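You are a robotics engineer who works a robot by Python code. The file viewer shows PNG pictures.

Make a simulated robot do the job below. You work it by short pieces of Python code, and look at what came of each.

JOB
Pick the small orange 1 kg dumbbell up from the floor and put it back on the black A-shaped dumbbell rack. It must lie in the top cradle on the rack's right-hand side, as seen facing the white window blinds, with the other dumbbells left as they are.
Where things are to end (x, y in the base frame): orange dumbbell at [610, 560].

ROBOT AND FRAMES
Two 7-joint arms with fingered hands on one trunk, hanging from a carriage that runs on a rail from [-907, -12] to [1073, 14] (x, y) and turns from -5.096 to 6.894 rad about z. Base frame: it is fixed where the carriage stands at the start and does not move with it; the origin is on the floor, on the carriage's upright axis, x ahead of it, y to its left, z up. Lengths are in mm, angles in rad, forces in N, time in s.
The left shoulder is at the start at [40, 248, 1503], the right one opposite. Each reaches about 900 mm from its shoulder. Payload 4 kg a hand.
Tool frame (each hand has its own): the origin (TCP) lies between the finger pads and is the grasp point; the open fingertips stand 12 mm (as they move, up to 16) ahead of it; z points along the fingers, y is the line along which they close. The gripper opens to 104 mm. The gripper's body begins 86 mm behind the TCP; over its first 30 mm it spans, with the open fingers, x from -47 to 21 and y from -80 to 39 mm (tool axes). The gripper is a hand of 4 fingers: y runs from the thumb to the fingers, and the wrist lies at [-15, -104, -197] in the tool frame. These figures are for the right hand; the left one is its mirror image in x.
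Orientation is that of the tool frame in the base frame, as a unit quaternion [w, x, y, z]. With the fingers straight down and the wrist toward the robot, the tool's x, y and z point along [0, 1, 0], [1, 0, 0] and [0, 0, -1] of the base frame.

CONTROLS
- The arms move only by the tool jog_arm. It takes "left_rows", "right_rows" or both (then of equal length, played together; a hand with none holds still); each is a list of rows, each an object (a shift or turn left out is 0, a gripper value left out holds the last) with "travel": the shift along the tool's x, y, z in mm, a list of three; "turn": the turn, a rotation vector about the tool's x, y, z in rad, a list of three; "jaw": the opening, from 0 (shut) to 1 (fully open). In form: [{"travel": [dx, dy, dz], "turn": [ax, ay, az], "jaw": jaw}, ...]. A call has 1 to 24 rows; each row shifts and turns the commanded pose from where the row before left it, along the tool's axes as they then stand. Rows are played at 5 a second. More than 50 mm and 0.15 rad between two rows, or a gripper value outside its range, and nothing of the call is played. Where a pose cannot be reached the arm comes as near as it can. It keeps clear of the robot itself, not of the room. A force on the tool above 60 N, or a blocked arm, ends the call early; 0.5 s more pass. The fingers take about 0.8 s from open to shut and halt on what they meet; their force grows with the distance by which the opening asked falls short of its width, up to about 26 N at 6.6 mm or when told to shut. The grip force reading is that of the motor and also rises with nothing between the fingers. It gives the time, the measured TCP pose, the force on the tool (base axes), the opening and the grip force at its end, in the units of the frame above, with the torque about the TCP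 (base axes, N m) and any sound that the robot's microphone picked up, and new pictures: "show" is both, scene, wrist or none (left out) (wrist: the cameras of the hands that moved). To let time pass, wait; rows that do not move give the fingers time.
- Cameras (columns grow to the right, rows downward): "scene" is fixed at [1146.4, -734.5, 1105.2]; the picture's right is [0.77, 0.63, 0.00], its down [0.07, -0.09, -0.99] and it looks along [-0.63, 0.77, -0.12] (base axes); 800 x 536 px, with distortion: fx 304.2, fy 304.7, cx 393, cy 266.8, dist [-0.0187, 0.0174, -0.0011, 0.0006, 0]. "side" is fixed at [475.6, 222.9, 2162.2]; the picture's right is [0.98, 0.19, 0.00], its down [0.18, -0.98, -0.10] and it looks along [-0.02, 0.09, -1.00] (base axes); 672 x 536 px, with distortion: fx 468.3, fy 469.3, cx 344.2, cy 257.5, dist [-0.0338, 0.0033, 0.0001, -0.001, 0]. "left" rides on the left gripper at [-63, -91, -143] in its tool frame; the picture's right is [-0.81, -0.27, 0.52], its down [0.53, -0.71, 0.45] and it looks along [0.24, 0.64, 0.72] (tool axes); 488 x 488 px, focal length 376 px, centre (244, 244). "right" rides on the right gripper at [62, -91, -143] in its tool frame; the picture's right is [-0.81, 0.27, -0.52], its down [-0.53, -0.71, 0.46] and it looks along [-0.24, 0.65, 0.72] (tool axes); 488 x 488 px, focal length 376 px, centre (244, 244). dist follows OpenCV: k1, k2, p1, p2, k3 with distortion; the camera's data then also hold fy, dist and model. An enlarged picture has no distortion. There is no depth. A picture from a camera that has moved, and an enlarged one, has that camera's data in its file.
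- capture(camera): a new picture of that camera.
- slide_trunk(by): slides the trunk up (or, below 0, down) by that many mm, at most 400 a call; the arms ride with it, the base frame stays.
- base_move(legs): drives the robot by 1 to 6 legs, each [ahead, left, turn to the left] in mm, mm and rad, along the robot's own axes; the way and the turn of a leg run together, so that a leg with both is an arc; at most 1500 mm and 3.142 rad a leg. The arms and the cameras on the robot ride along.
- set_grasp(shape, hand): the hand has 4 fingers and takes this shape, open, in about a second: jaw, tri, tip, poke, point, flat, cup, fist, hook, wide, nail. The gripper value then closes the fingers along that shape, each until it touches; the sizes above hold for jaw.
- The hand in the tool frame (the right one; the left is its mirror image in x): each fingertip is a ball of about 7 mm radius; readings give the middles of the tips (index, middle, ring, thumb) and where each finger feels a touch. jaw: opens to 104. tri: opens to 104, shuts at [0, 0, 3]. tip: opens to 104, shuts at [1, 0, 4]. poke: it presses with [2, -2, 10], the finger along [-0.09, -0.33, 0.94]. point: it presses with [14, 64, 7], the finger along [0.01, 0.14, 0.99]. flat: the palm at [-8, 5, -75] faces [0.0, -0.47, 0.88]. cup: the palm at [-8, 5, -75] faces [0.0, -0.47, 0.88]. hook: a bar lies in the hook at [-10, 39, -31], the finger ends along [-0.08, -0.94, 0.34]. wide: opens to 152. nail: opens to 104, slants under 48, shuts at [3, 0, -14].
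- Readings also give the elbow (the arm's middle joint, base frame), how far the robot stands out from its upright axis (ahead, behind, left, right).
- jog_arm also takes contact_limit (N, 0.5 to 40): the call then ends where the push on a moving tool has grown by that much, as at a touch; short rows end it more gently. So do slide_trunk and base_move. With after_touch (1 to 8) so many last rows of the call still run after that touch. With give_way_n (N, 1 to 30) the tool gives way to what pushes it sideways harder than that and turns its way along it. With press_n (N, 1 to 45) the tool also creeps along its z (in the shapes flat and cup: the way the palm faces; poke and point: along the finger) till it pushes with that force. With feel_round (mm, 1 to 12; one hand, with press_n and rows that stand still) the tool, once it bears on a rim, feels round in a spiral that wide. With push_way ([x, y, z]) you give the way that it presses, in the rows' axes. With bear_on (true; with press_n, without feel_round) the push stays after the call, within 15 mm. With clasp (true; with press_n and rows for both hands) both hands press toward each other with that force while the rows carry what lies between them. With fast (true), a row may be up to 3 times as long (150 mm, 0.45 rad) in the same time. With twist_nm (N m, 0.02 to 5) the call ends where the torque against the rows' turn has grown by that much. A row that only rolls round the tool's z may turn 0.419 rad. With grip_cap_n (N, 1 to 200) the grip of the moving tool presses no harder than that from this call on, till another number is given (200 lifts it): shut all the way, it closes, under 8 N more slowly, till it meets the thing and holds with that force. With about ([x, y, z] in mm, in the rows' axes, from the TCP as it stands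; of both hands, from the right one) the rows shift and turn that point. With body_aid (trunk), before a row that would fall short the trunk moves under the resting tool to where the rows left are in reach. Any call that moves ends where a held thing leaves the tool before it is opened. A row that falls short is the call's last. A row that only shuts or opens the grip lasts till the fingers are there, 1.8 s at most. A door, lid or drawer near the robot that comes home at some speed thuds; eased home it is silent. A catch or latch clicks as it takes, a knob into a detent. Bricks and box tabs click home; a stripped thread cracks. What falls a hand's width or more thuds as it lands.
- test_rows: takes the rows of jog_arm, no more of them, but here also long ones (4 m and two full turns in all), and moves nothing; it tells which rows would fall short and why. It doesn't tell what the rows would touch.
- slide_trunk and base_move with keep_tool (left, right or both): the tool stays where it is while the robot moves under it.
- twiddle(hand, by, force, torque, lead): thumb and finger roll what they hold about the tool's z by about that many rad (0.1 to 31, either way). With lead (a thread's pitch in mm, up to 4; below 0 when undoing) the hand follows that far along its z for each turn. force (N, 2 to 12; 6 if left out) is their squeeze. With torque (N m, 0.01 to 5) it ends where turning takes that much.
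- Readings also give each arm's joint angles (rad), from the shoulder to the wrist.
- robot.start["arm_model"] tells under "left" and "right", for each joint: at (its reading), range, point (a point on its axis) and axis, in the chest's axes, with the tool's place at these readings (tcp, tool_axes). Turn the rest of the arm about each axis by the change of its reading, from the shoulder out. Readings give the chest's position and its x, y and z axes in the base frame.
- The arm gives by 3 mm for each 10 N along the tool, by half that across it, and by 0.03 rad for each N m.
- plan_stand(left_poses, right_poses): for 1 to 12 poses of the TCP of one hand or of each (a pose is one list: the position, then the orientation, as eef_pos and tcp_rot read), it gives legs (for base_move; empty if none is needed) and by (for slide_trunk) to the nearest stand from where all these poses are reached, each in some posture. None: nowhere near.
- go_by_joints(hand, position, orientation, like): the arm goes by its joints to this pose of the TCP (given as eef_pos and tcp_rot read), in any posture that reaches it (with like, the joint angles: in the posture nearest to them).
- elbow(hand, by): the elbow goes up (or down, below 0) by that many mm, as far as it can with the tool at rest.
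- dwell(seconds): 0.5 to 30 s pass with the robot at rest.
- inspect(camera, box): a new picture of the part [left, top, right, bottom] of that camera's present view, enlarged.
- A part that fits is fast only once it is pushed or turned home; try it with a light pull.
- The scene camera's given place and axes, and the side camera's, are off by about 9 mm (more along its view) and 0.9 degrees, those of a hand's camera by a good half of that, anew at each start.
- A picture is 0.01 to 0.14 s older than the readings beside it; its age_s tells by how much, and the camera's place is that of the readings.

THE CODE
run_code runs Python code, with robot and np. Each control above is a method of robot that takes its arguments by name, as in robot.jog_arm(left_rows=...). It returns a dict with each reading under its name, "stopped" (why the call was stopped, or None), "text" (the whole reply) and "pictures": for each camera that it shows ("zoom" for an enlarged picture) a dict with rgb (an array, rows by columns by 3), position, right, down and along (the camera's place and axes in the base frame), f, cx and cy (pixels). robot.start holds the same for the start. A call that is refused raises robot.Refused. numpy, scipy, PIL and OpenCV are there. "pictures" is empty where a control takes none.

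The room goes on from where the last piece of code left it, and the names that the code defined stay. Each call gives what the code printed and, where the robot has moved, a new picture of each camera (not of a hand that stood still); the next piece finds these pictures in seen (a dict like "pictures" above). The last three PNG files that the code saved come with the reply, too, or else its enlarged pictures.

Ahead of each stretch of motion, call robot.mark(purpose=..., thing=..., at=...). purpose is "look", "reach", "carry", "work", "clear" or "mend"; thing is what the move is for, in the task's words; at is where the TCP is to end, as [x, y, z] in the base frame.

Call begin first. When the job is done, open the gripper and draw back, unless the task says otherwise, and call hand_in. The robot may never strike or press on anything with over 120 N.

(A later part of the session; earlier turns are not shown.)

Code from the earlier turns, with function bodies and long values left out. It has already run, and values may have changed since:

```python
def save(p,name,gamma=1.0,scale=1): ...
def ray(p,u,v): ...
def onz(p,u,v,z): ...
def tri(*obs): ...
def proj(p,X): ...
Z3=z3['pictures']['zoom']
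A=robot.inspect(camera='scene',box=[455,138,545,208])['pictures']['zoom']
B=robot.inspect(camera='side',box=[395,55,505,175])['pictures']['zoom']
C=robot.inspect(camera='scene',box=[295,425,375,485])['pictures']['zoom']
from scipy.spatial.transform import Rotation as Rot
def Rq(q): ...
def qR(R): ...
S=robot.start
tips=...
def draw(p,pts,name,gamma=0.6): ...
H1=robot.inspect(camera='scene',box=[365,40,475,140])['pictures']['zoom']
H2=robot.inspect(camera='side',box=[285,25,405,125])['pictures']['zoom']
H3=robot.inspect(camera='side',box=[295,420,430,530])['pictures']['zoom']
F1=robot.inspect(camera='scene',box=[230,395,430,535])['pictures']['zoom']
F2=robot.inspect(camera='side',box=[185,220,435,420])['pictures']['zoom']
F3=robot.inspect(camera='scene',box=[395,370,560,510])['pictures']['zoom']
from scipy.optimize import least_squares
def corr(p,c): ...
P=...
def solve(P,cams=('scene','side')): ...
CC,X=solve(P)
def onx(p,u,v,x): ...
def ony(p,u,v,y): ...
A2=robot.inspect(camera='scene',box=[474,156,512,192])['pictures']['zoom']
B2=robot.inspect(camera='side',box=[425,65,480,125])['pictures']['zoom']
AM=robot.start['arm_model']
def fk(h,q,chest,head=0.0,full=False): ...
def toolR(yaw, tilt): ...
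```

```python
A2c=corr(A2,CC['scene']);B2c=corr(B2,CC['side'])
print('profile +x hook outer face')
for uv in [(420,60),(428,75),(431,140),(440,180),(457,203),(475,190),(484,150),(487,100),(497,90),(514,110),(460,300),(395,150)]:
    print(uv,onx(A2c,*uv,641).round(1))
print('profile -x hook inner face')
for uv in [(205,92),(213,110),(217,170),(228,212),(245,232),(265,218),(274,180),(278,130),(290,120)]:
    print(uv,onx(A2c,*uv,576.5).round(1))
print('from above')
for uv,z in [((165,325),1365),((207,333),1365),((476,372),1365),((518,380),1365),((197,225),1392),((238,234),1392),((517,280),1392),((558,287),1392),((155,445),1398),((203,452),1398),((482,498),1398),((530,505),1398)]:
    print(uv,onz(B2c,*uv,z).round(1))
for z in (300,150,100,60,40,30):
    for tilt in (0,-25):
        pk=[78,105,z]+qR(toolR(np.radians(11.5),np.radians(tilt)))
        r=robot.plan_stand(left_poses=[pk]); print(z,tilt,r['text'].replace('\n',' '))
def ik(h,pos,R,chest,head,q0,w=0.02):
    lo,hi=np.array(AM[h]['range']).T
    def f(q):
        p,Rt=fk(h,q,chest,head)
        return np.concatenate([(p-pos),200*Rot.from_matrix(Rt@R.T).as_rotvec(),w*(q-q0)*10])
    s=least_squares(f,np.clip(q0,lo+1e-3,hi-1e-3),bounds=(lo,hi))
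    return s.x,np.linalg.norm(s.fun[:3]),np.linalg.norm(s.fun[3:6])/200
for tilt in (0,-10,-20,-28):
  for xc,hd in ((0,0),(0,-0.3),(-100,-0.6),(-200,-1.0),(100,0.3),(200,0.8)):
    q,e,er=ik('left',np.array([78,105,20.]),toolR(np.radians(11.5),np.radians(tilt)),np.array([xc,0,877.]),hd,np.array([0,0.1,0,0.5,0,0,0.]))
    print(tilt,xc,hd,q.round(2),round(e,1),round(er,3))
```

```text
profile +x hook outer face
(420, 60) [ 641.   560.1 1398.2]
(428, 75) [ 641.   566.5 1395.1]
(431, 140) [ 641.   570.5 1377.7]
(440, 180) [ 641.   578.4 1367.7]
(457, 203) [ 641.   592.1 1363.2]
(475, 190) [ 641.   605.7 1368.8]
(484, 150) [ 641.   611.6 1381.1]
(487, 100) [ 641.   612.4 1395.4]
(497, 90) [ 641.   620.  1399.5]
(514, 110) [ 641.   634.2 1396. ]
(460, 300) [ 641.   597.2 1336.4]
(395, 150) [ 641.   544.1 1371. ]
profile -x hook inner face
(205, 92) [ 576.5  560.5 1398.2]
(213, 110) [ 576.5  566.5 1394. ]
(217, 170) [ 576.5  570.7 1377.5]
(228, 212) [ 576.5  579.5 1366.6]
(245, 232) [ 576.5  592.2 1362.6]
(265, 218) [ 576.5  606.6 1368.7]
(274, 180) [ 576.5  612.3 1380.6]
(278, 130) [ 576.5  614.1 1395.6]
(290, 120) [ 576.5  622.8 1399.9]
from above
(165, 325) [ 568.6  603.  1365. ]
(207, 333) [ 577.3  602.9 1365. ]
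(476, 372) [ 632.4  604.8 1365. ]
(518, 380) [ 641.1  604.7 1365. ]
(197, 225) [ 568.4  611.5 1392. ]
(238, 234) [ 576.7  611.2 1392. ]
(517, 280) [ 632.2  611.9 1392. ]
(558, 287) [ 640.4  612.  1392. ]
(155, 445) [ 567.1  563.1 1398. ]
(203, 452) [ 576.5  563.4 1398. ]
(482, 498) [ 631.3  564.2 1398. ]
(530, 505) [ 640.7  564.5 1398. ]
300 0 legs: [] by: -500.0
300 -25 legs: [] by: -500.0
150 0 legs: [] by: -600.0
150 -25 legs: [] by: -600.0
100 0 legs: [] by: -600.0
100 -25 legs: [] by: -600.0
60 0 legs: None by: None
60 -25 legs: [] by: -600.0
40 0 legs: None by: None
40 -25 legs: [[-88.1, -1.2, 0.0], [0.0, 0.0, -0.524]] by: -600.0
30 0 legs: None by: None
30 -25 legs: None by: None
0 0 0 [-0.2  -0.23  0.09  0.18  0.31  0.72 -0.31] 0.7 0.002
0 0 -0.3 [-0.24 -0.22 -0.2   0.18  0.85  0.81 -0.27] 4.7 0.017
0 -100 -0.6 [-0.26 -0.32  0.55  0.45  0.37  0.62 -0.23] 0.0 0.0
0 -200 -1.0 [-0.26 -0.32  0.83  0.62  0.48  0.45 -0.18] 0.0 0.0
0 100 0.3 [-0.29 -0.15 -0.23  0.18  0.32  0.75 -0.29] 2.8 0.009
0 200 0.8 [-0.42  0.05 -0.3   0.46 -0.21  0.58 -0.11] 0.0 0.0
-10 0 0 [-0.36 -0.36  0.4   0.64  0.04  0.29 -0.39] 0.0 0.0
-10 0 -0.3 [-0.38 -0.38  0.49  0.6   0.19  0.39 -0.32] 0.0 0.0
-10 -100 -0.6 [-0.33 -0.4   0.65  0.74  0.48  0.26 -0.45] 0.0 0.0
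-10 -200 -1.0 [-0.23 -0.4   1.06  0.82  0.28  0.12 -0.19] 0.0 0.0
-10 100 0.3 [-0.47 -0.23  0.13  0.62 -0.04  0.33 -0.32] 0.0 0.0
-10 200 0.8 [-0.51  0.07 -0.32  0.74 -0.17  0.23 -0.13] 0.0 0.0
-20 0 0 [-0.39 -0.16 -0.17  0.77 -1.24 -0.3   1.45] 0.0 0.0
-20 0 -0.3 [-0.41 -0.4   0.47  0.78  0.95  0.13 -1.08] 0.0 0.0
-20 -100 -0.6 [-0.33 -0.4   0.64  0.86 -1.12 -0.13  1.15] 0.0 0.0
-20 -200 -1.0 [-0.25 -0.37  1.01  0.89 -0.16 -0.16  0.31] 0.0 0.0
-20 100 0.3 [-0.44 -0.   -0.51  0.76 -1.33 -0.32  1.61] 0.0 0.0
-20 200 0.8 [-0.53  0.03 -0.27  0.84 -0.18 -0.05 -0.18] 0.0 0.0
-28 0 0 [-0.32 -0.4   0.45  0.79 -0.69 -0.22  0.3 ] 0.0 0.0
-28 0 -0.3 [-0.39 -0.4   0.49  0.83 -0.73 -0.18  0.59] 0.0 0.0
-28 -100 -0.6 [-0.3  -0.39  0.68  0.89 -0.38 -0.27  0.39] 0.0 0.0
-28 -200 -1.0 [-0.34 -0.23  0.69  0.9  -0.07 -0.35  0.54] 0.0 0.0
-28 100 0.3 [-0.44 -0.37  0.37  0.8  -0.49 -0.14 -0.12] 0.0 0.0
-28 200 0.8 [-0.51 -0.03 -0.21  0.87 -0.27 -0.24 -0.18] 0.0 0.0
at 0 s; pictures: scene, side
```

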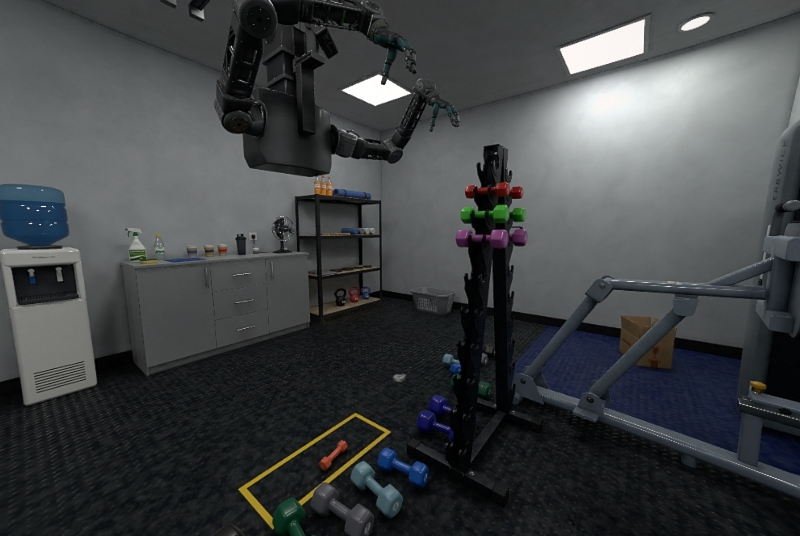

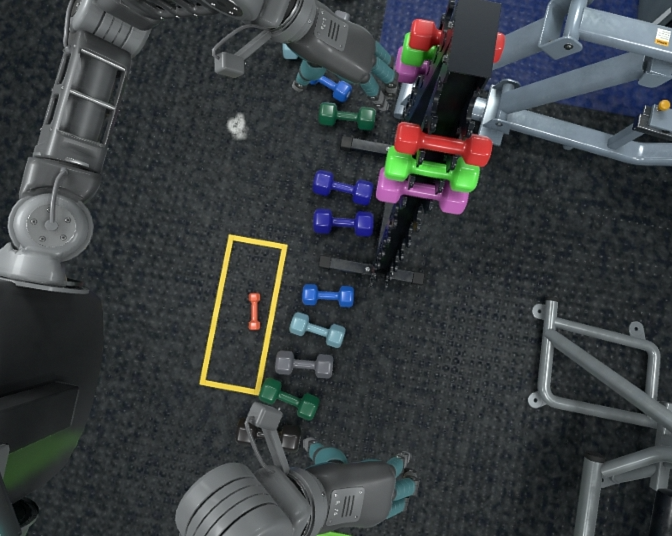

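```python
Ac=corr(A,CC['scene'])
print('plate edge +x')
for uv in [(388,55),(386,80),(383,118),(386,135),(391,160),(391,180)]: print(uv,onx(Ac,*uv,638.5).round(1))
print('web',onx(Ac,308,135,575).round(1),onx(Ac,303,200,575).round(1),onx(Ac,291,320,575).round(1))
def mkrows(p0,R0,way,maxd=45,maxa=0.135):
    """way: list of (pos,R,jaw) dense samples -> rows in tool axes"""
    rows=[];p=np.array(p0,float);R=R0.copy()
    for pn,Rn,j in way:
        r={'travel':[float(v) for v in R.T@(np.array(pn)-p)],'turn':[float(v) for v in Rot.from_matrix(R.T@Rn).as_rotvec()]}
        if j is not None: r['jaw']=float(j)
        rows.append(r);p=np.array(pn,float);R=Rn
    return rows
def slerp(R0,R1,s): return R0@Rot.from_rotvec(s*Rot.from_matrix(R0.T@R1).as_rotvec()).as_matrix()
def line(p0,R0,p1,R1,n): return [(np.array(p0)+(np.array(p1)-np.array(p0))*s,slerp(R0,R1,s),None) for s in np.linspace(0,1,n+1)[1:]]
def Rz(a): return Rot.from_euler('z',a).as_matrix()
ch0=np.array(S['chest position']);p0=np.array(S['left_eef_pos']);R0=Rq(S['left_tcp_rot'])
def equiv(p,R,xc,h,dz):
    ch=np.array([xc,0.0132*xc,ch0[2]+dz]); return ch0+Rz(-h)@(np.array(p)-ch),Rz(-h)@R
for xc,h in ((-100,-0.4),(-150,-0.6),(-190,-0.8),(-220,-1.0)):
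  for tilt in (-5,-12):
    Rg=toolR(np.radians(11.5),np.radians(tilt))
    pa,Ra=equiv([78,105,200],Rg,xc,h,-625);pb,Rb=equiv([78,105,18],Rg,xc,h,-625)
    rows=mkrows(p0,R0,line(p0,R0,pa,Ra,18)+line(pa,Ra,pb,Rb,6))
    r=robot.test_rows(left_rows=rows)
    q,e,er=ik('left',np.array([78,105,18.]),Rg,np.array([xc,0,877.]),h,np.array([-0.3,0.,0,0.6,0,0.3,0.]))
    print(xc,h,tilt,q.round(2),round(e,1),r['text'][:600])
```

```text
plate edge +x
(388, 55) [ 638.5  606.6 1468.6]
(386, 80) [ 638.5  605.  1454.7]
(383, 118) [ 638.5  602.6 1433.6]
(386, 135) [ 638.5  608.1 1425.3]
(391, 160) [ 638.5  617.2 1413. ]
(391, 180) [ 638.5  618.4 1402.2]
web [ 575.   650.3 1442. ] [ 575.   646.1 1403.8] [ 575.   634.3 1332.4]
-100 -0.4 -5 [-0.26 -0.36  0.57  0.6   0.26  0.39 -0.36] 0.0 left hand would fall short: row 5, 6, 7, 8, 9, 10, 11, 12, 13, 14, 15, 16, 17, 18 (row 5: joint 4 at its end (1 is at the shoulder); short by 13.0 mm and 0.017 rad; another posture of the arm reaches the last pose; with body_aid the robot looks for a place from which the rows are in reach)
left fingertips at the last pose, as now bent (base frame): [[171.0, 195.0, 635.0], [163.0, 210.0, 634.0], [154.0, 225.0, 638.0], [72.0, 135.0, 647.0]]
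-100 -0.4 -12 [-0.27 -0.4   0.63  0.73  0.47  0.18 -0.63] 0.0 left hand would fall short: row 6, 7, 8, 9, 10, 11, 12, 13, 14, 15, 16, 17, 18 (row 6: joint 4 at its end (1 is at the shoulder); short by 50.0 mm and 0.035 rad; another posture of the arm reaches the last pose; with body_aid the robot looks for a place from which the rows are in reach)
left fingertips at the last pose, as now bent (base frame): [[170.0, 196.0, 628.0], [161.0, 210.0, 627.0], [153.0, 225.0, 631.0], [73.0, 136.0, 654.0]]
-150 -0.6 -5 [-0.23 -0.37  0.73  0.67  0.3   0.33 -0.34] 0.0 left hand would fall short: row 5, 6, 7, 8, 9, 10, 11, 12, 13, 14, 15, 16, 17, 18 (row 5: joint 4 at its end (1 is at the shoulder); short by 4.0 mm and 0.0 rad; another posture of the arm reaches the last pose; with body_aid the robot looks for a place from which the rows are in reach)
left fingertips at the last pose, as now bent (base frame): [[169.0, 254.0, 636.0], [158.0, 267.0, 635.0], [147.0, 279.0, 638.0], [84.0, 175.0, 647.0]]
-150 -0.6 -12 [-0.23 -0.4   0.78  0.78  0.63  0.13 -0.72] 0.0 left hand would fall short: row 6, 7, 8, 9, 10, 11, 12, 13, 14, 15, 16, 17, 18 (row 6: joint 4 at its end (1 is at the shoulder); short by 40.0 mm and 0.035 rad; another posture of the arm reaches the last pose; with body_aid the robot looks for a place from which the rows are in reach)
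left fingertips at the last pose, as now bent (base frame): [[170.0, 254.0, 628.0], [158.0, 267.0, 627.0], [147.0, 280.0, 631.0], [86.0, 177.0, 653.0]]
-190 -0.8 -5 [-0.22 -0.36  0.87  0.71  0.34  0.28 -0.29] 0.0 left hand would fall short: row 6, 7, 8, 9, 10, 11, 12, 13, 14, 15, 16, 17, 18 (row 6: joint 4 at its end (1 is at the shoulder); short by 47.0 mm and 0.052 rad; another posture of the arm reaches the last pose; with body_aid the robot looks for a place from which the rows are in reach)
left fingertips at the last pose, as now bent (base frame): [[143.0, 314.0, 636.0], [129.0, 323.0, 635.0], [115.0, 334.0, 639.0], [75.0, 219.0, 647.0]]
-190 -0.8 -12 [-0.19 -0.4   0.99  0.81  0.49  0.07 -0.55] 0.0 left hand would fall short: row 6, 7, 8, 9, 10, 11, 12, 13, 14, 15, 16, 17, 18 (row 6: joint 4 at its end (1 is at the shoulder); short by 36.0 mm and 0.035 rad; another posture of the arm reaches the last pose; with body_aid the robot looks for a place from which the rows are in reach)
left fingertips at the last pose, as now bent (base frame): [[143.0, 312.0, 628.0], [129.0, 322.0, 627.0], [116.0, 333.0, 631.0], [76.0, 219.0, 654.0]]
-220 -1.0 -5 [-0.23 -0.34  0.98  0.73  0.39  0.25 -0.22] 0.0 left hand would fall short: row 5, 6, 7, 8, 9, 10, 11, 12, 13, 14, 15, 16, 17, 18 (row 5: joint 4 at its end (1 is at the shoulder); short by 5.0 mm and 0.0 rad; another posture of the arm reaches the last pose; with body_aid the robot looks for a place from which the rows are in reach)
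left fingertips at the last pose, as now bent (base frame): [[95.0, 362.0, 636.0], [80.0, 369.0, 634.0], [64.0, 376.0, 638.0], [47.0, 255.0, 647.0]]
-220 -1.0 -12 [-0.18 -0.38  1.14  0.82  0.07  0.03 -0.04] 0.0 left hand would fall short: row 6, 7, 8, 9, 10, 11, 12, 13, 14, 15, 16, 17, 18 (row 6: joint 4 at its end (1 is at the shoulder); short by 40.0 mm and 0.052 rad; another posture of the arm reaches the last pose; with body_aid the robot looks for a place from which the rows are in reach)
left fingertips at the last pose, as now bent (base frame): [[93.0, 360.0, 629.0], [77.0, 367.0, 627.0], [62.0, 375.0, 631.0], [46.0, 256.0, 654.0]]
at 0 s; pictures: scene, side
```

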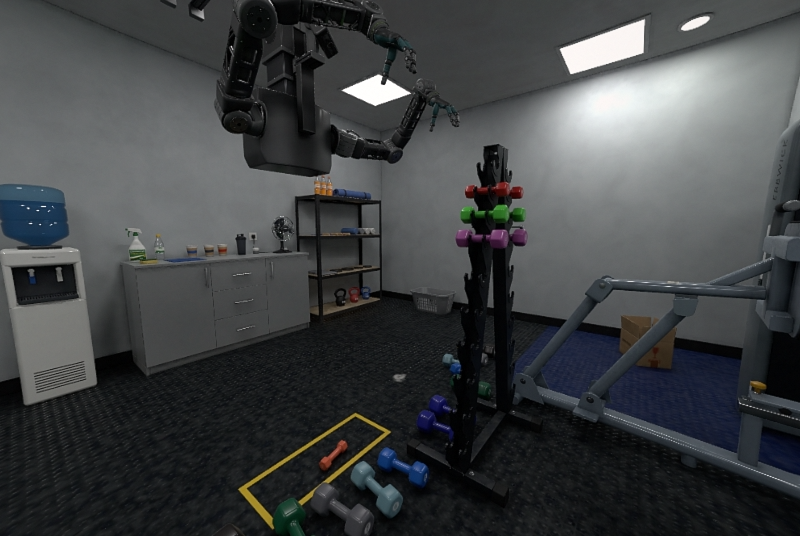

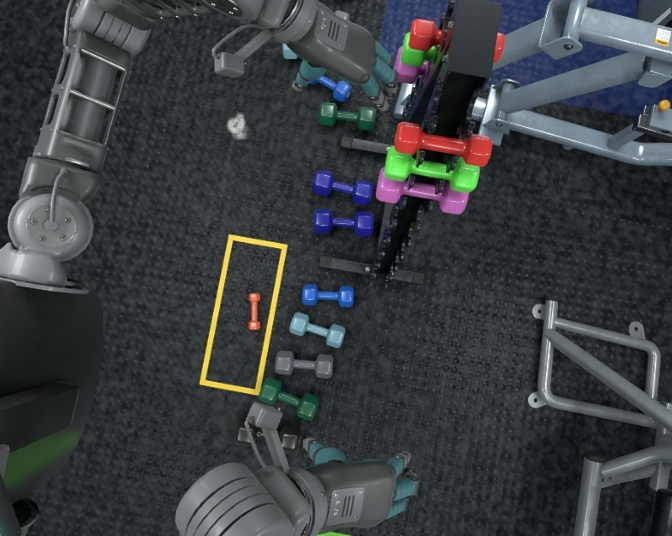

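```python
def resample(poses,maxd=44,maxa=0.13,nmax=24,ease=True):
    """poses: dense list of (p,R). Evenly spaced rows with gentle start and end."""
    c=[0]
    for (a,Ra),(b,Rb) in zip(poses[:-1],poses[1:]):
        c.append(c[-1]+max(np.linalg.norm(b-a)/maxd,np.linalg.norm(Rot.from_matrix(Ra.T@Rb).as_rotvec())/maxa))
    c=np.array(c);T=c[-1]
    n=int(np.ceil(T+(1.0 if ease else 0)));n=max(n,2)
    w=np.ones(n)
    if ease and n>=4: w[0]=w[-1]=0.5
    s=np.cumsum(w)/w.sum()*T
    out=[]
    for v in s:
        i=min(np.searchsorted(c,v-1e-9),len(c)-1);i=max(i,1);f=(v-c[i-1])/max(c[i]-c[i-1],1e-9)
        out.append((poses[i-1][0]+(poses[i][0]-poses[i-1][0])*f,slerp(poses[i-1][1],poses[i][1],f),None))
    return out
def bez(ctrl,Ra,Rb,n=200,rs=(0,1)):
    from math import comb
    ctrl=np.array(ctrl,float);k=len(ctrl)-1;out=[]
    for t in np.linspace(0,1,n):
        p=sum(comb(k,i)*t**i*(1-t)**(k-i)*ctrl[i] for i in range(k+1))
        u=np.clip((t-rs[0])/(rs[1]-rs[0]),0,1)
        out.append((p,slerp(Ra,Rb,u)))
    return out
def toequiv(way,xc,h,dz): return [equiv(p,R,xc,h,dz)+(j,) for p,R,j in way]
def fromchest(p,R,xc,h,dz):
    ch=np.array([xc,0.0132*xc,ch0[2]+dz]); return ch+Rz(h)@(np.array(p)-ch0),Rz(h)@R
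WR=np.array([15,-104,-197.])
for xc,h in ((0,0),(-100,-0.4),(-140,-0.6),(-180,-0.8)):
    Rg=toolR(np.radians(11.5),np.radians(-10))
    ps,Rs=fromchest(p0,R0,xc,h,-625)
    sh=np.array([xc,0,877])+Rz(h)@np.array([40,248.3,0])
    pre=np.array([78,105,20])-150*Rg[:,2]
    for zend in (20,5):
      way=resample(bez([ps,[ps[0]+70,ps[1]-40,520],pre+np.array([150,20,200]),pre],Rs,Rg))
      d=[round(np.linalg.norm(p+R@WR-sh)) for p,R,j in way]
      way2=way[1::2]+[way[-1]]+line(pre,Rg,[78,105,zend],Rg,6)
      r=robot.test_rows(left_rows=mkrows(p0,R0,toequiv(way2,xc,h,-625)))
      print(xc,h,zend,ps.round(),len(way),len(way2),min(d),r['text'].split('\n')[0][:400])
print(r.keys())
```

```text
0 0 20 [422. 497. 937.] 23 18 300 every row is in reach
0 0 5 [422. 497. 937.] 23 18 300 every row is in reach
-100 -0.4 20 [483. 292. 937.] 22 18 327 every row is in reach
-100 -0.4 5 [483. 292. 937.] 22 18 327 every row is in reach
-140 -0.6 20 [489. 170. 937.] 22 18 333 every row is in reach
-140 -0.6 5 [489. 170. 937.] 22 18 333 every row is in reach
-180 -0.8 20 [471.  41. 937.] 22 18 336 every row is in reach
-180 -0.8 5 [471.  41. 937.] 22 18 336 every row is in reach
dict_keys(['stopped', 'text', 'every row is in reach', 'left fingertips at the last pose, as now bent (base frame)', 'pictures'])
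at 0 s; pictures: scene, side
```

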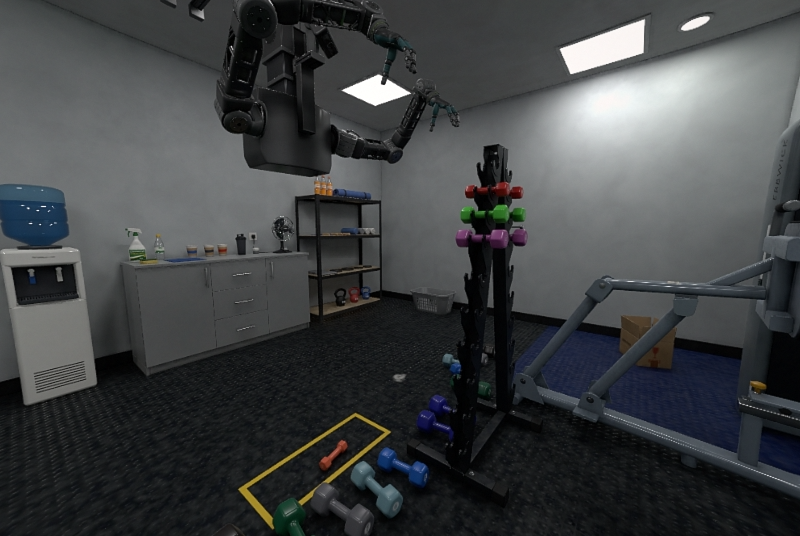

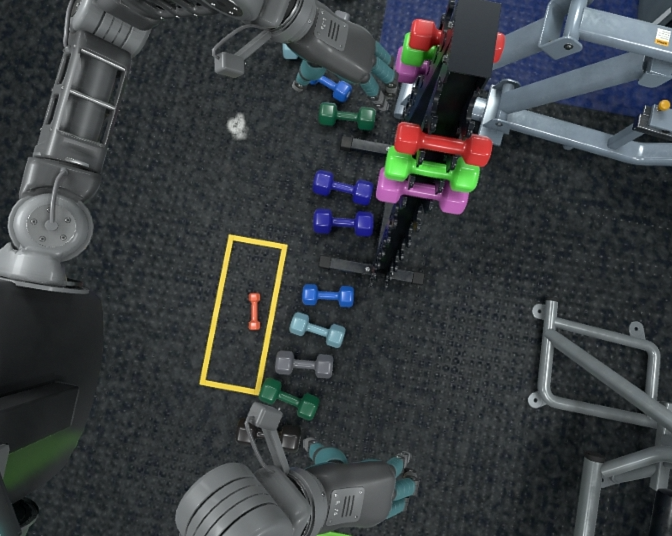

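```python
xc,h=0,0
def E(p,dz): return np.array(p,float)-np.array([0,0,dz])
for tilt in (-5,-10,-15):
  Rg=toolR(np.radians(11.5),np.radians(tilt))
  pre=np.array([78,105,20])-170*Rg[:,2]
  for zend in (18,5,-10,-25):
    way=resample(bez([p0,[500,400,1200],E(pre,-625)+np.array([200,60,150]),E(pre,-625)],R0,Rg))
    way2=way[1::2]+[way[-1]]+line(E(pre,-625),Rg,E([78,105,zend],-625),Rg,6)
    r=robot.test_rows(left_rows=mkrows(p0,R0,way2))
    print(tilt,zend,len(way),r['text'].split('\n')[0][:300])
Rg=toolR(np.radians(11.5),np.radians(-10))
pre=np.array([78,105,20])-170*Rg[:,2]
way=resample(bez([p0,[500,400,1200],E(pre,-625)+np.array([200,60,150]),E(pre,-625)],R0,Rg))
for tp in (50,65,80):
  for dzp in (0,-100):
    Rp=toolR(np.pi/2,np.radians(tp))
    g=E([78,105,20],-625)
    up=resample(bez([g,g+[100,30,200],E([520,330,1250],dzp),E([604,480,1440],dzp)],Rg,Rp))
    w=way[3::4]+[way[-1],(g,Rg,None)]+up[1::2][:12]+[up[-1],(E([604,580,1420],dzp),Rp,None),(E([604,595,1370],dzp),Rp,None)]
    r=robot.test_rows(left_rows=mkrows(p0,R0,w))
    print(tp,dzp,len(up),len(w),r['text'].split('\n')[0][:400])
```

```text
-5 18 23 every row is in reach
-5 5 23 left hand would fall short: row 18 (row 18: the arm is stretched; short by 5.0 mm and 0.0 rad; the last pose is in reach with the trunk moved by -100.0 mm; with body_aid the robot looks for a place from which the rows are in reach)
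-5 -10 23 left hand would fall short: row 18 (row 18: the arm is stretched; short by 20.0 mm and 0.0 rad; the last pose is in reach with the trunk moved by -100.0 mm; with body_aid the robot looks for a place from which the rows are in reach)
-5 -25 23 left hand would fall short: row 18 (row 18: the arm is stretched; short by 36.0 mm and 0.0 rad; the last pose is in reach with the trunk moved by -100.0 mm; with body_aid the robot looks for a place from which the rows are in reach)
-10 18 23 every row is in reach
-10 5 23 every row is in reach
-10 -10 23 left hand would fall short: row 18 (row 18: the arm is stretched; short by 11.0 mm and 0.0 rad; the last pose is in reach with the trunk moved by -100.0 mm; with body_aid the robot looks for a place from which the rows are in reach)
-10 -25 23 left hand would fall short: row 18 (row 18: the arm is stretched; short by 27.0 mm and 0.0 rad; the last pose is in reach with the trunk moved by -100.0 mm; with body_aid the robot looks for a place from which the rows are in reach)
-15 18 23 every row is in reach
-15 5 23 every row is in reach
-15 -10 23 left hand would fall short: row 18 (row 18: the arm is stretched; short by 5.0 mm and 0.0 rad; the last pose is in reach with the trunk moved by -100.0 mm; with body_aid the robot looks for a place from which the rows are in reach)
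-15 -25 23 left hand would fall short: row 18 (row 18: the arm is stretched; short by 20.0 mm and 0.0 rad; the last pose is in reach with the trunk moved by -100.0 mm; with body_aid the robot looks for a place from which the rows are in reach)
50 0 25 22 every row is in reach
50 -100 27 22 every row is in reach
65 0 25 22 every row is in reach
65 -100 27 22 every row is in reach
80 0 25 22 every row is in reach
80 -100 27 22 every row is in reach
at 0 s; pictures: scene, side
```

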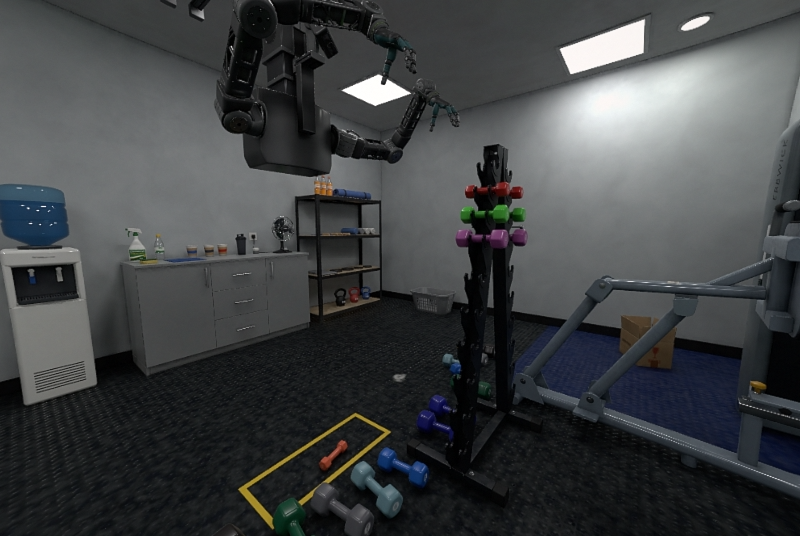

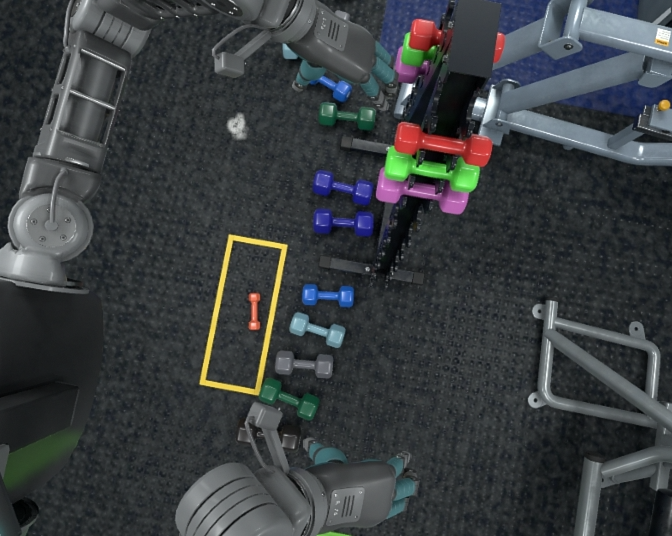

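```python
robot.mark(purpose='reach',thing='orange dumbbell',at=[78,105,20])
r=robot.set_grasp(shape='tri',hand='left');print(r['text'])
cur=r
def pose(r): return np.array(r['left_eef_pos'],float),Rq(r['left_tcp_rot'])
p0,R0=pose(cur)
Rg=toolR(np.radians(11.5),np.radians(-10))
pre=np.array([78,105,20])-130*Rg[:,2]
way=resample(bez([p0,[470,390,1200],E(pre,-625)+np.array([190,60,150]),E(pre,-625)],R0,Rg),maxd=46)
print(len(way))
sh=np.array([40,249,1502])
for p,R,j in way: print(p.round(),(p+R@np.array([30,74,0])).round(),round(np.linalg.norm(p+R@WR-sh)))
rows=mkrows(p0,R0,way)
print(robot.test_rows(left_rows=rows)['text'])
```

```text
time: 0.9
left_eef_pos: [421.4, 498.3, 1561.9]
left_tcp_rot: [0.001, 0.707, 0.707, 0.0]
left_ft_force: [0.6, 0.6, -0.2]
left_torque: [-0.03, 0.01, 0.0]
left_width: 102.1
left_finger_force: 0.0
left_shape: tri
left_fingertips: [[-9.7, 58.2, 3.0], [8.9, 59.2, 3.6], [25.5, -7.9, -51.4], [-0.3, -59.0, 2.7]]
left_joint angles: [1.025, 1.583, -0.286, 1.831, 1.606, -1.658, 0.258]
left_elbow: [60.5, 573.0, 1527.5]
right_eef_pos: [528.4, 41.2, 1581.5]
right_tcp_rot: [-0.001, 0.707, 0.708, 0.0]
right_ft_force: [-0.1, -0.6, 0.6]
right_torque: [-0.03, 0.01, 0.01]
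right_width: 103.7
right_finger_force: 0.0
right_shape: jaw
right_fingertips: [[5.9, 58.3, 3.1], [-10.9, 59.4, 3.5], [-27.9, 59.2, -1.1], [-0.2, -59.5, 2.2]]
right_joint angles: [2.217, 0.227, -1.602, 1.447, -1.566, 1.539, -1.92]
right_elbow: [296.0, -292.8, 1699.1]
trunk travel left (down, up): [-625.0, 138.0]
robot x, y, heading: [1.8, 2.6, 0.003]
stands out: [605.0, 94.0, 633.0, 356.0]
chest position: [-0.9, 1.3, 1501.7]
chest axes: [[1.0, 0.0, 0.0], [0.0, 1.0, 0.0], [0.0, 0.0, 1.0]]
23
[ 424.  492. 1541.] [ 498.  522. 1541.] 448
[ 428.  478. 1499.] [ 501.  509. 1498.] 423
[ 429.  463. 1457.] [ 503.  495. 1456.] 398
[ 429.  447. 1416.] [ 502.  479. 1414.] 376
[ 427.  431. 1375.] [ 500.  463. 1373.] 355
[ 422.  413. 1335.] [ 495.  446. 1332.] 337
[ 416.  395. 1295.] [ 489.  428. 1291.] 321
[ 408.  376. 1255.] [ 480.  410. 1251.] 309
[ 398.  356. 1217.] [ 470.  391. 1212.] 301
[ 387.  336. 1179.] [ 458.  372. 1174.] 298
[ 373.  316. 1142.] [ 444.  352. 1136.] 299
[ 358.  296. 1106.] [ 429.  333. 1099.] 304
[ 342.  275. 1070.] [ 412.  313. 1063.] 314
[ 323.  255. 1035.] [ 393.  293. 1028.] 327
[ 303.  235. 1001.] [372. 274. 993.] 344
[281. 215. 968.] [350. 255. 959.] 364
[258. 196. 935.] [327. 236. 926.] 387
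[233. 178. 904.] [301. 218. 894.] 411
[207. 160. 873.] [274. 201. 863.] 437
[179. 143. 843.] [246. 185. 832.] 465
[149. 128. 814.] [215. 171. 803.] 492
[117. 115. 787.] [183. 159. 774.] 521
[100. 110. 773.] [166. 153. 760.] 535
every row is in reach
left fingertips at the last pose, as now bent (base frame): [[156.0, 112.0, 761.0], [153.0, 130.0, 760.0], [95.0, 134.0, 825.0], [41.0, 98.0, 782.0]]
at 1 s; pictures: scene, side
```

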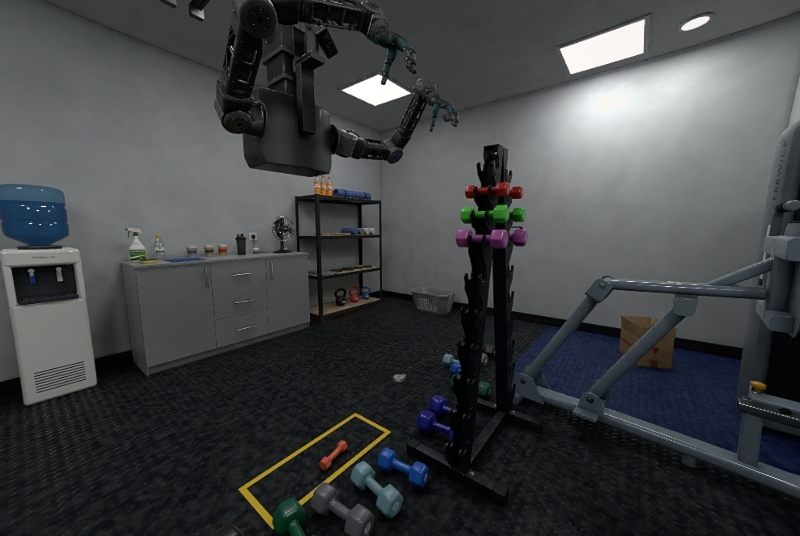

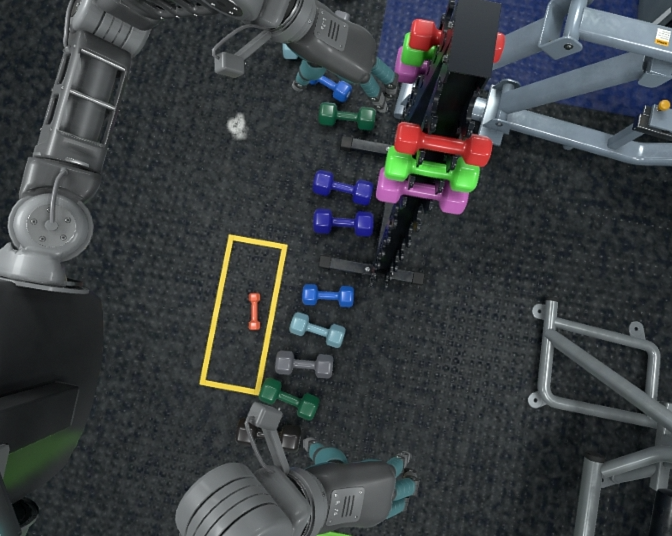

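```python
G=robot.inspect(camera='scene',box=[415,88,470,138])['pictures']['zoom']
G2=robot.inspect(camera='side',box=[285,25,405,125])['pictures']['zoom']
W=robot.capture(camera='left')['pictures']['left']
tp=[p0+R0@np.array(t) for t in cur['left_fingertips']]
draw(corr(G,CC['scene']),tp,'G.png');draw(corr(G2,CC['side']),tp,'G2.png');draw(W,tp,'W.png')
```

```text
G.png 0 512.4 389.1
G.png 1 536.6 402.1
G.png 2 415.1 310.5
G.png 3 278.1 454.3
G2.png 0 531.7 445.2
G2.png 1 548.0 378.4
G2.png 2 300.7 159.3
G2.png 3 90.5 330.0
W.png 0 229.8 221.5
W.png 1 204.5 238.2
W.png 2 120.6 319.4
W.png 3 287.7 445.0
at 1 s; pictures: G.png, G2.png, W.png
```

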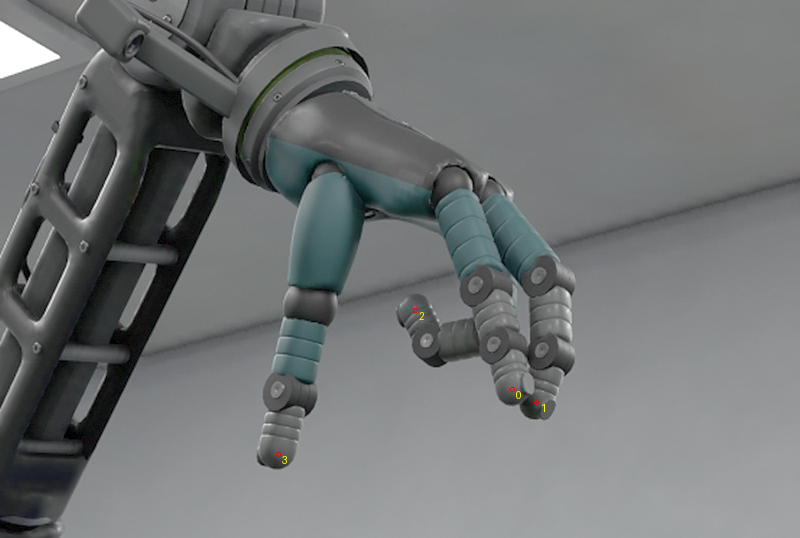

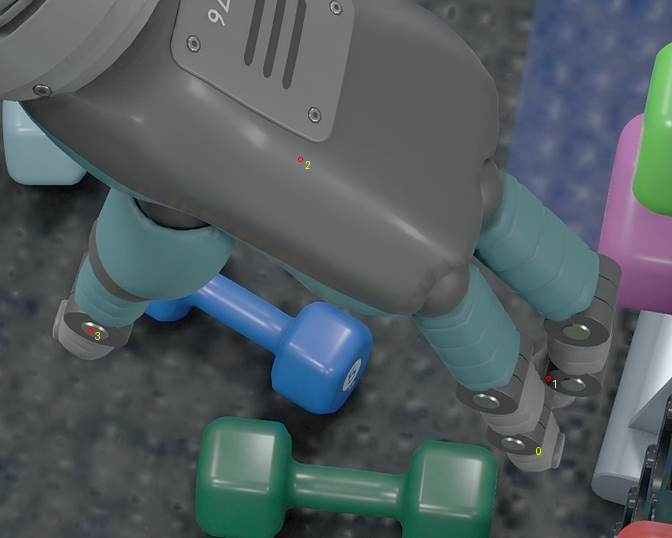

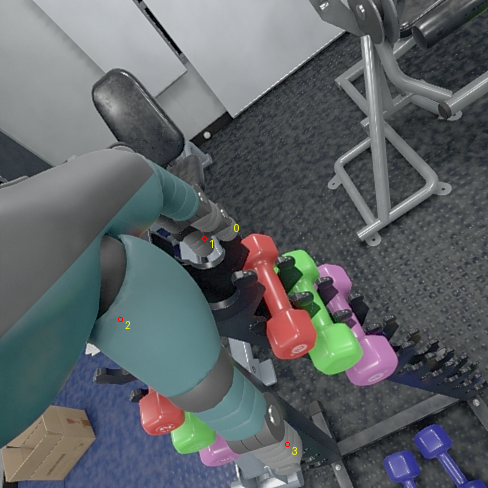

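```python
Gc=corr(G,CC['scene'])
for n,uv,x in [('ring tip',(415,310),25.5),('ring dip',(432,343),27),('ring mid end',(478,337),29),('idx dip',(503,344),-10),('idx pip',(486,285),-12),('idx mcp',(452,186),-13),('mid dip',(552,352),11),('mid pip',(549,277),12),('mid mcp',(490,190),12),('th ip',(289,393),-1),('th mcp',(310,303),-3),('th base',(328,178),-8)]:
    P3=ony(Gc,*uv,p0[1]+x); print(n,(R0.T@(P3-p0)).round(1))
print('mm/px',np.linalg.norm(p0-Gc['position'])/Gc['f'], 'ring r',np.linalg.norm(ony(Gc,432,320,525)-ony(Gc,432,365,525))/2)
```

```text
ring tip [ 25.4  -7.8 -51.6]
ring dip [ 26.9  -0.2 -37. ]
ring mid end [ 28.9  20.5 -35.4]
idx dip [-10.   53.8 -15.3]
idx pip [-12.1  46.7 -39. ]
idx mcp [-13.1  30.9 -80.4]
mid dip [ 11.   64.7 -15.2]
mid pip [ 11.9  62.2 -45.1]
mid mcp [ 11.9  34.4 -85.3]
th ip [ -1.  -53.3 -21. ]
th mcp [ -3.1 -42.1 -54.5]
th base [  -8.1  -30.8 -100.2]
mm/px 0.46514149416379 ring r 9.082441692592065
at 1 s; pictures: none, as the robot has not moved
```

```python
# rack side profile (y,z), hooks 9 mm thick, plate about 5 mm
prof=np.array([(700,1474),(605,1474),(605,1455),(602.6,1434),(608,1425),(617,1413),(618.5,1400),(613.5,1396),(612,1381),(610,1374),(606,1368.7),(599,1364),(592,1362.7),(585,1364),(579,1367),(573.5,1372),(570.6,1378),(566.5,1395),(562,1398.5),(555,1397.5),(549,1392),(547,1383),(549,1372),(549,1350),(580,1305),(700,1305)],float)
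def sd2(P,poly):
    a=poly;b=np.roll(poly,-1,0);e=b-a
    w=P[:,None,:]-a[None];t=np.clip((w*e).sum(-1)/(e*e).sum(-1),0,1)
    d=np.linalg.norm(w-t[...,None]*e,axis=-1).min(1)
    c1=(a[None,:,1]>P[:,None,1])!=(b[None,:,1]>P[:,None,1])
    xs=a[None,:,0]+(P[:,None,1]-a[None,:,1])/np.where(e[:,1]==0,1e-9,e[:,1])[None]*e[None,:,0]
    ins=((c1&(P[:,None,0]<xs)).sum(1)%2)==1
    return np.where(ins,-d,d)
def sdbox(P,lo,hi):
    q=np.maximum(np.array(lo)-P,P-np.array(hi));return np.linalg.norm(np.maximum(q,0),axis=1)+np.minimum(q.max(1),0)
XC=604.5
def sdrack(P):
    d2=sd2(P[:,1:],prof);dx=np.abs(np.abs(P[:,0]-XC)-32)-4.7
    d=np.linalg.norm(np.maximum(np.c_[d2,dx],0),axis=1)+np.minimum(np.maximum(d2,dx),0)
    d=np.minimum(d,sdbox(P,(569,604,1472),(640,710,1477)))
    web=(646+0.14*(P[:,2]-1404)-P[:,1]);web=np.where(np.abs(P[:,0]-XC)<36,web,999)
    return np.minimum(d,web)
def caps(pts,rad):
    P=[];r=[]
    for (a,b,ra,rb) in zip(pts[:-1],pts[1:],rad[:-1],rad[1:]):
        for s in np.linspace(0,1,8): P.append(np.array(a)*(1-s)+np.array(b)*s);r.append(ra*(1-s)+rb*s)
    return np.array(P),np.array(r)
def handmodel(w=26):
    g=w/2+7
    return {'ring':caps([(25.5,-8,-51.5),(27,0,-37),(29,27,-35),(33,30,-78)],[8,9.5,10,10]),
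    'idx':caps([(-9.7,g,3),(-10,g+7,-14),(-12,g*.6+20,-38),(-13,31,-80)],[7.5,9.5,10,11]),
    'mid':caps([(9,g,3.6),(10,g+13,-12),(11,g*.6+32,-40),(12,34,-85)],[7.5,9.5,10,11]),
    'th':caps([(0,-g,3),(-1,-g-7,-20),(-3,-g*.5-20,-54),(-8,-31,-100)],[8,10.5,12,16])}
def Ry(a): return Rot.from_euler('y',a).as_matrix()
def clear(c,th,lean,off,w=26,zh=0):
    Rd=toolR(np.pi/2,np.radians(th));R=Rd@Ry(np.radians(lean))
    p=np.array(c)-Rd[:,0]*off-R[:,2]*zh
    return {k:round(float((sdrack(p+P@R.T)-r).min()),1) for k,(P,r) in handmodel(w).items()}
print((Ry(0.2)@np.array([27,0,-37])).round(1))
for lean,off in ((0,0),(0,4),(0,6),(6,4),(8,5),(10,5),(15,4)):
    print('lean',lean,'off',off)
    for th in (25,30,35,45,60,70): print('   ',th,clear([XC,591.5,1376],th,lean,off,zh=1))
for tilt in (-10,-15):
  for lean in (5,8,10,15):
    Rg=toolR(np.radians(11.5),np.radians(tilt))@Ry(np.radians(lean))
    pre=np.array([78,105,20])-130*Rg[:,2]
    way=resample(bez([p0,[470,390,1200],E(pre,-625)+np.array([190,60,150]),E(pre,-625)],R0,Rg),maxd=46)
    way2=way[1::2]+[way[-1]]+line(E(pre,-625),Rg,E([78,110,-20],-625),Rg,6)
    print(tilt,lean,robot.test_rows(left_rows=mkrows(p0,R0,way2))['text'].split('\n')[0][:130])
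```

```text
[ 19.1   0.  -41.6]
lean 0 off 0
    25 {'ring': -3.3, 'idx': 5.3, 'mid': 5.6, 'th': 14.4}
    30 {'ring': 1.2, 'idx': 6.5, 'mid': 6.0, 'th': 14.3}
    35 {'ring': 1.9, 'idx': 8.4, 'mid': 6.3, 'th': 14.2}
    45 {'ring': -4.4, 'idx': 11.0, 'mid': 8.1, 'th': 14.2}
    60 {'ring': -9.6, 'idx': 12.7, 'mid': 13.0, 'th': 14.4}
    70 {'ring': -9.9, 'idx': 14.4, 'mid': 14.6, 'th': 14.3}
lean 0 off 4
    25 {'ring': -3.2, 'idx': 1.4, 'mid': 5.8, 'th': 10.4}
    30 {'ring': 1.4, 'idx': 2.9, 'mid': 10.0, 'th': 10.3}
    35 {'ring': 2.8, 'idx': 5.2, 'mid': 10.3, 'th': 10.2}
    45 {'ring': -2.8, 'idx': 7.2, 'mid': 11.8, 'th': 10.3}
    60 {'ring': -5.6, 'idx': 9.3, 'mid': 16.7, 'th': 10.4}
    70 {'ring': -6.0, 'idx': 11.3, 'mid': 18.0, 'th': 10.3}
lean 0 off 6
    25 {'ring': -2.6, 'idx': -0.5, 'mid': 5.8, 'th': 8.4}
    30 {'ring': 1.8, 'idx': 1.2, 'mid': 11.6, 'th': 8.3}
    35 {'ring': 3.6, 'idx': 3.8, 'mid': 12.3, 'th': 8.3}
    45 {'ring': -1.4, 'idx': 5.4, 'mid': 13.7, 'th': 8.3}
    60 {'ring': -3.6, 'idx': 7.7, 'mid': 18.5, 'th': 8.5}
    70 {'ring': -4.1, 'idx': 9.9, 'mid': 19.8, 'th': 8.3}
lean 6 off 4
    25 {'ring': -0.3, 'idx': -3.7, 'mid': 5.7, 'th': 6.7}
    30 {'ring': 2.8, 'idx': -0.7, 'mid': 11.4, 'th': 6.2}
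    35 {'ring': 5.5, 'idx': 2.4, 'mid': 14.1, 'th': 6.0}
    45 {'ring': 1.0, 'idx': 7.1, 'mid': 15.3, 'th': 6.1}
    60 {'ring': -1.3, 'idx': 9.0, 'mid': 16.8, 'th': 6.7}
    70 {'ring': -1.9, 'idx': 10.9, 'mid': 18.3, 'th': 6.3}
lean 8 off 5
    25 {'ring': 1.5, 'idx': -6.0, 'mid': 5.7, 'th': 4.4}
    30 {'ring': 4.3, 'idx': -2.3, 'mid': 11.4, 'th': 3.9}
    35 {'ring': 7.3, 'idx': 1.2, 'mid': 15.5, 'th': 3.7}
    45 {'ring': 3.3, 'idx': 6.1, 'mid': 16.3, 'th': 3.7}
    60 {'ring': 1.1, 'idx': 8.1, 'mid': 17.8, 'th': 4.5}
    70 {'ring': 0.6, 'idx': 10.0, 'mid': 19.3, 'th': 3.9}
lean 10 off 5
    25 {'ring': 2.7, 'idx': -7.1, 'mid': 5.7, 'th': 3.0}
    30 {'ring': 5.4, 'idx': -2.9, 'mid': 11.4, 'th': 2.5}
    35 {'ring': 8.3, 'idx': 0.7, 'mid': 15.4, 'th': 2.3}
    45 {'ring': 4.8, 'idx': 5.8, 'mid': 16.4, 'th': 2.3}
    60 {'ring': 2.7, 'idx': 8.0, 'mid': 17.9, 'th': 3.1}
    70 {'ring': 2.0, 'idx': 9.9, 'mid': 19.4, 'th': 2.5}
lean 15 off 4
    25 {'ring': 5.0, 'idx': -7.3, 'mid': 5.7, 'th': 0.4}
    30 {'ring': 7.2, 'idx': -3.3, 'mid': 10.3, 'th': -0.1}
    35 {'ring': 9.9, 'idx': 0.0, 'mid': 12.2, 'th': -0.2}
    45 {'ring': 7.8, 'idx': 5.9, 'mid': 15.5, 'th': -0.2}
    60 {'ring': 5.5, 'idx': 8.8, 'mid': 17.3, 'th': 0.6}
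    70 {'ring': 4.8, 'idx': 10.5, 'mid': 19.0, 'th': -0.0}
-10 5 left hand would fall short: row 18 (row 18: the arm is stretched; short by 24.0 mm and 0.0 rad; the last pose is in reach with the
-10 8 left hand would fall short: row 18 (row 18: the arm is stretched; short by 28.0 mm and 0.0 rad; the last pose is in reach with the
-10 10 left hand would fall short: row 18 (row 18: the arm is stretched; short by 30.0 mm and 0.0 rad; the last pose is in reach with the
-10 15 left hand would fall short: row 17, 18 (row 17: the arm would meet the robot's body; short by 11.0 mm and 0.0 rad; the last pose i
-15 5 left hand would fall short: row 18 (row 18: the arm is stretched; short by 17.0 mm and 0.0 rad; the last pose is in reach with the
-15 8 left hand would fall short: row 18 (row 18: the arm is stretched; short by 20.0 mm and 0.0 rad; the last pose is in reach with the
-15 10 left hand would fall short: row 18 (row 18: the arm is stretched; short by 23.0 mm and 0.0 rad; the last pose is in reach with the
-15 15 left hand would fall short: row 17, 18 (row 17: the arm is stretched; short by 5.0 mm and 0.0 rad; the last pose is in reach with
at 1 s; pictures: scene, side
```

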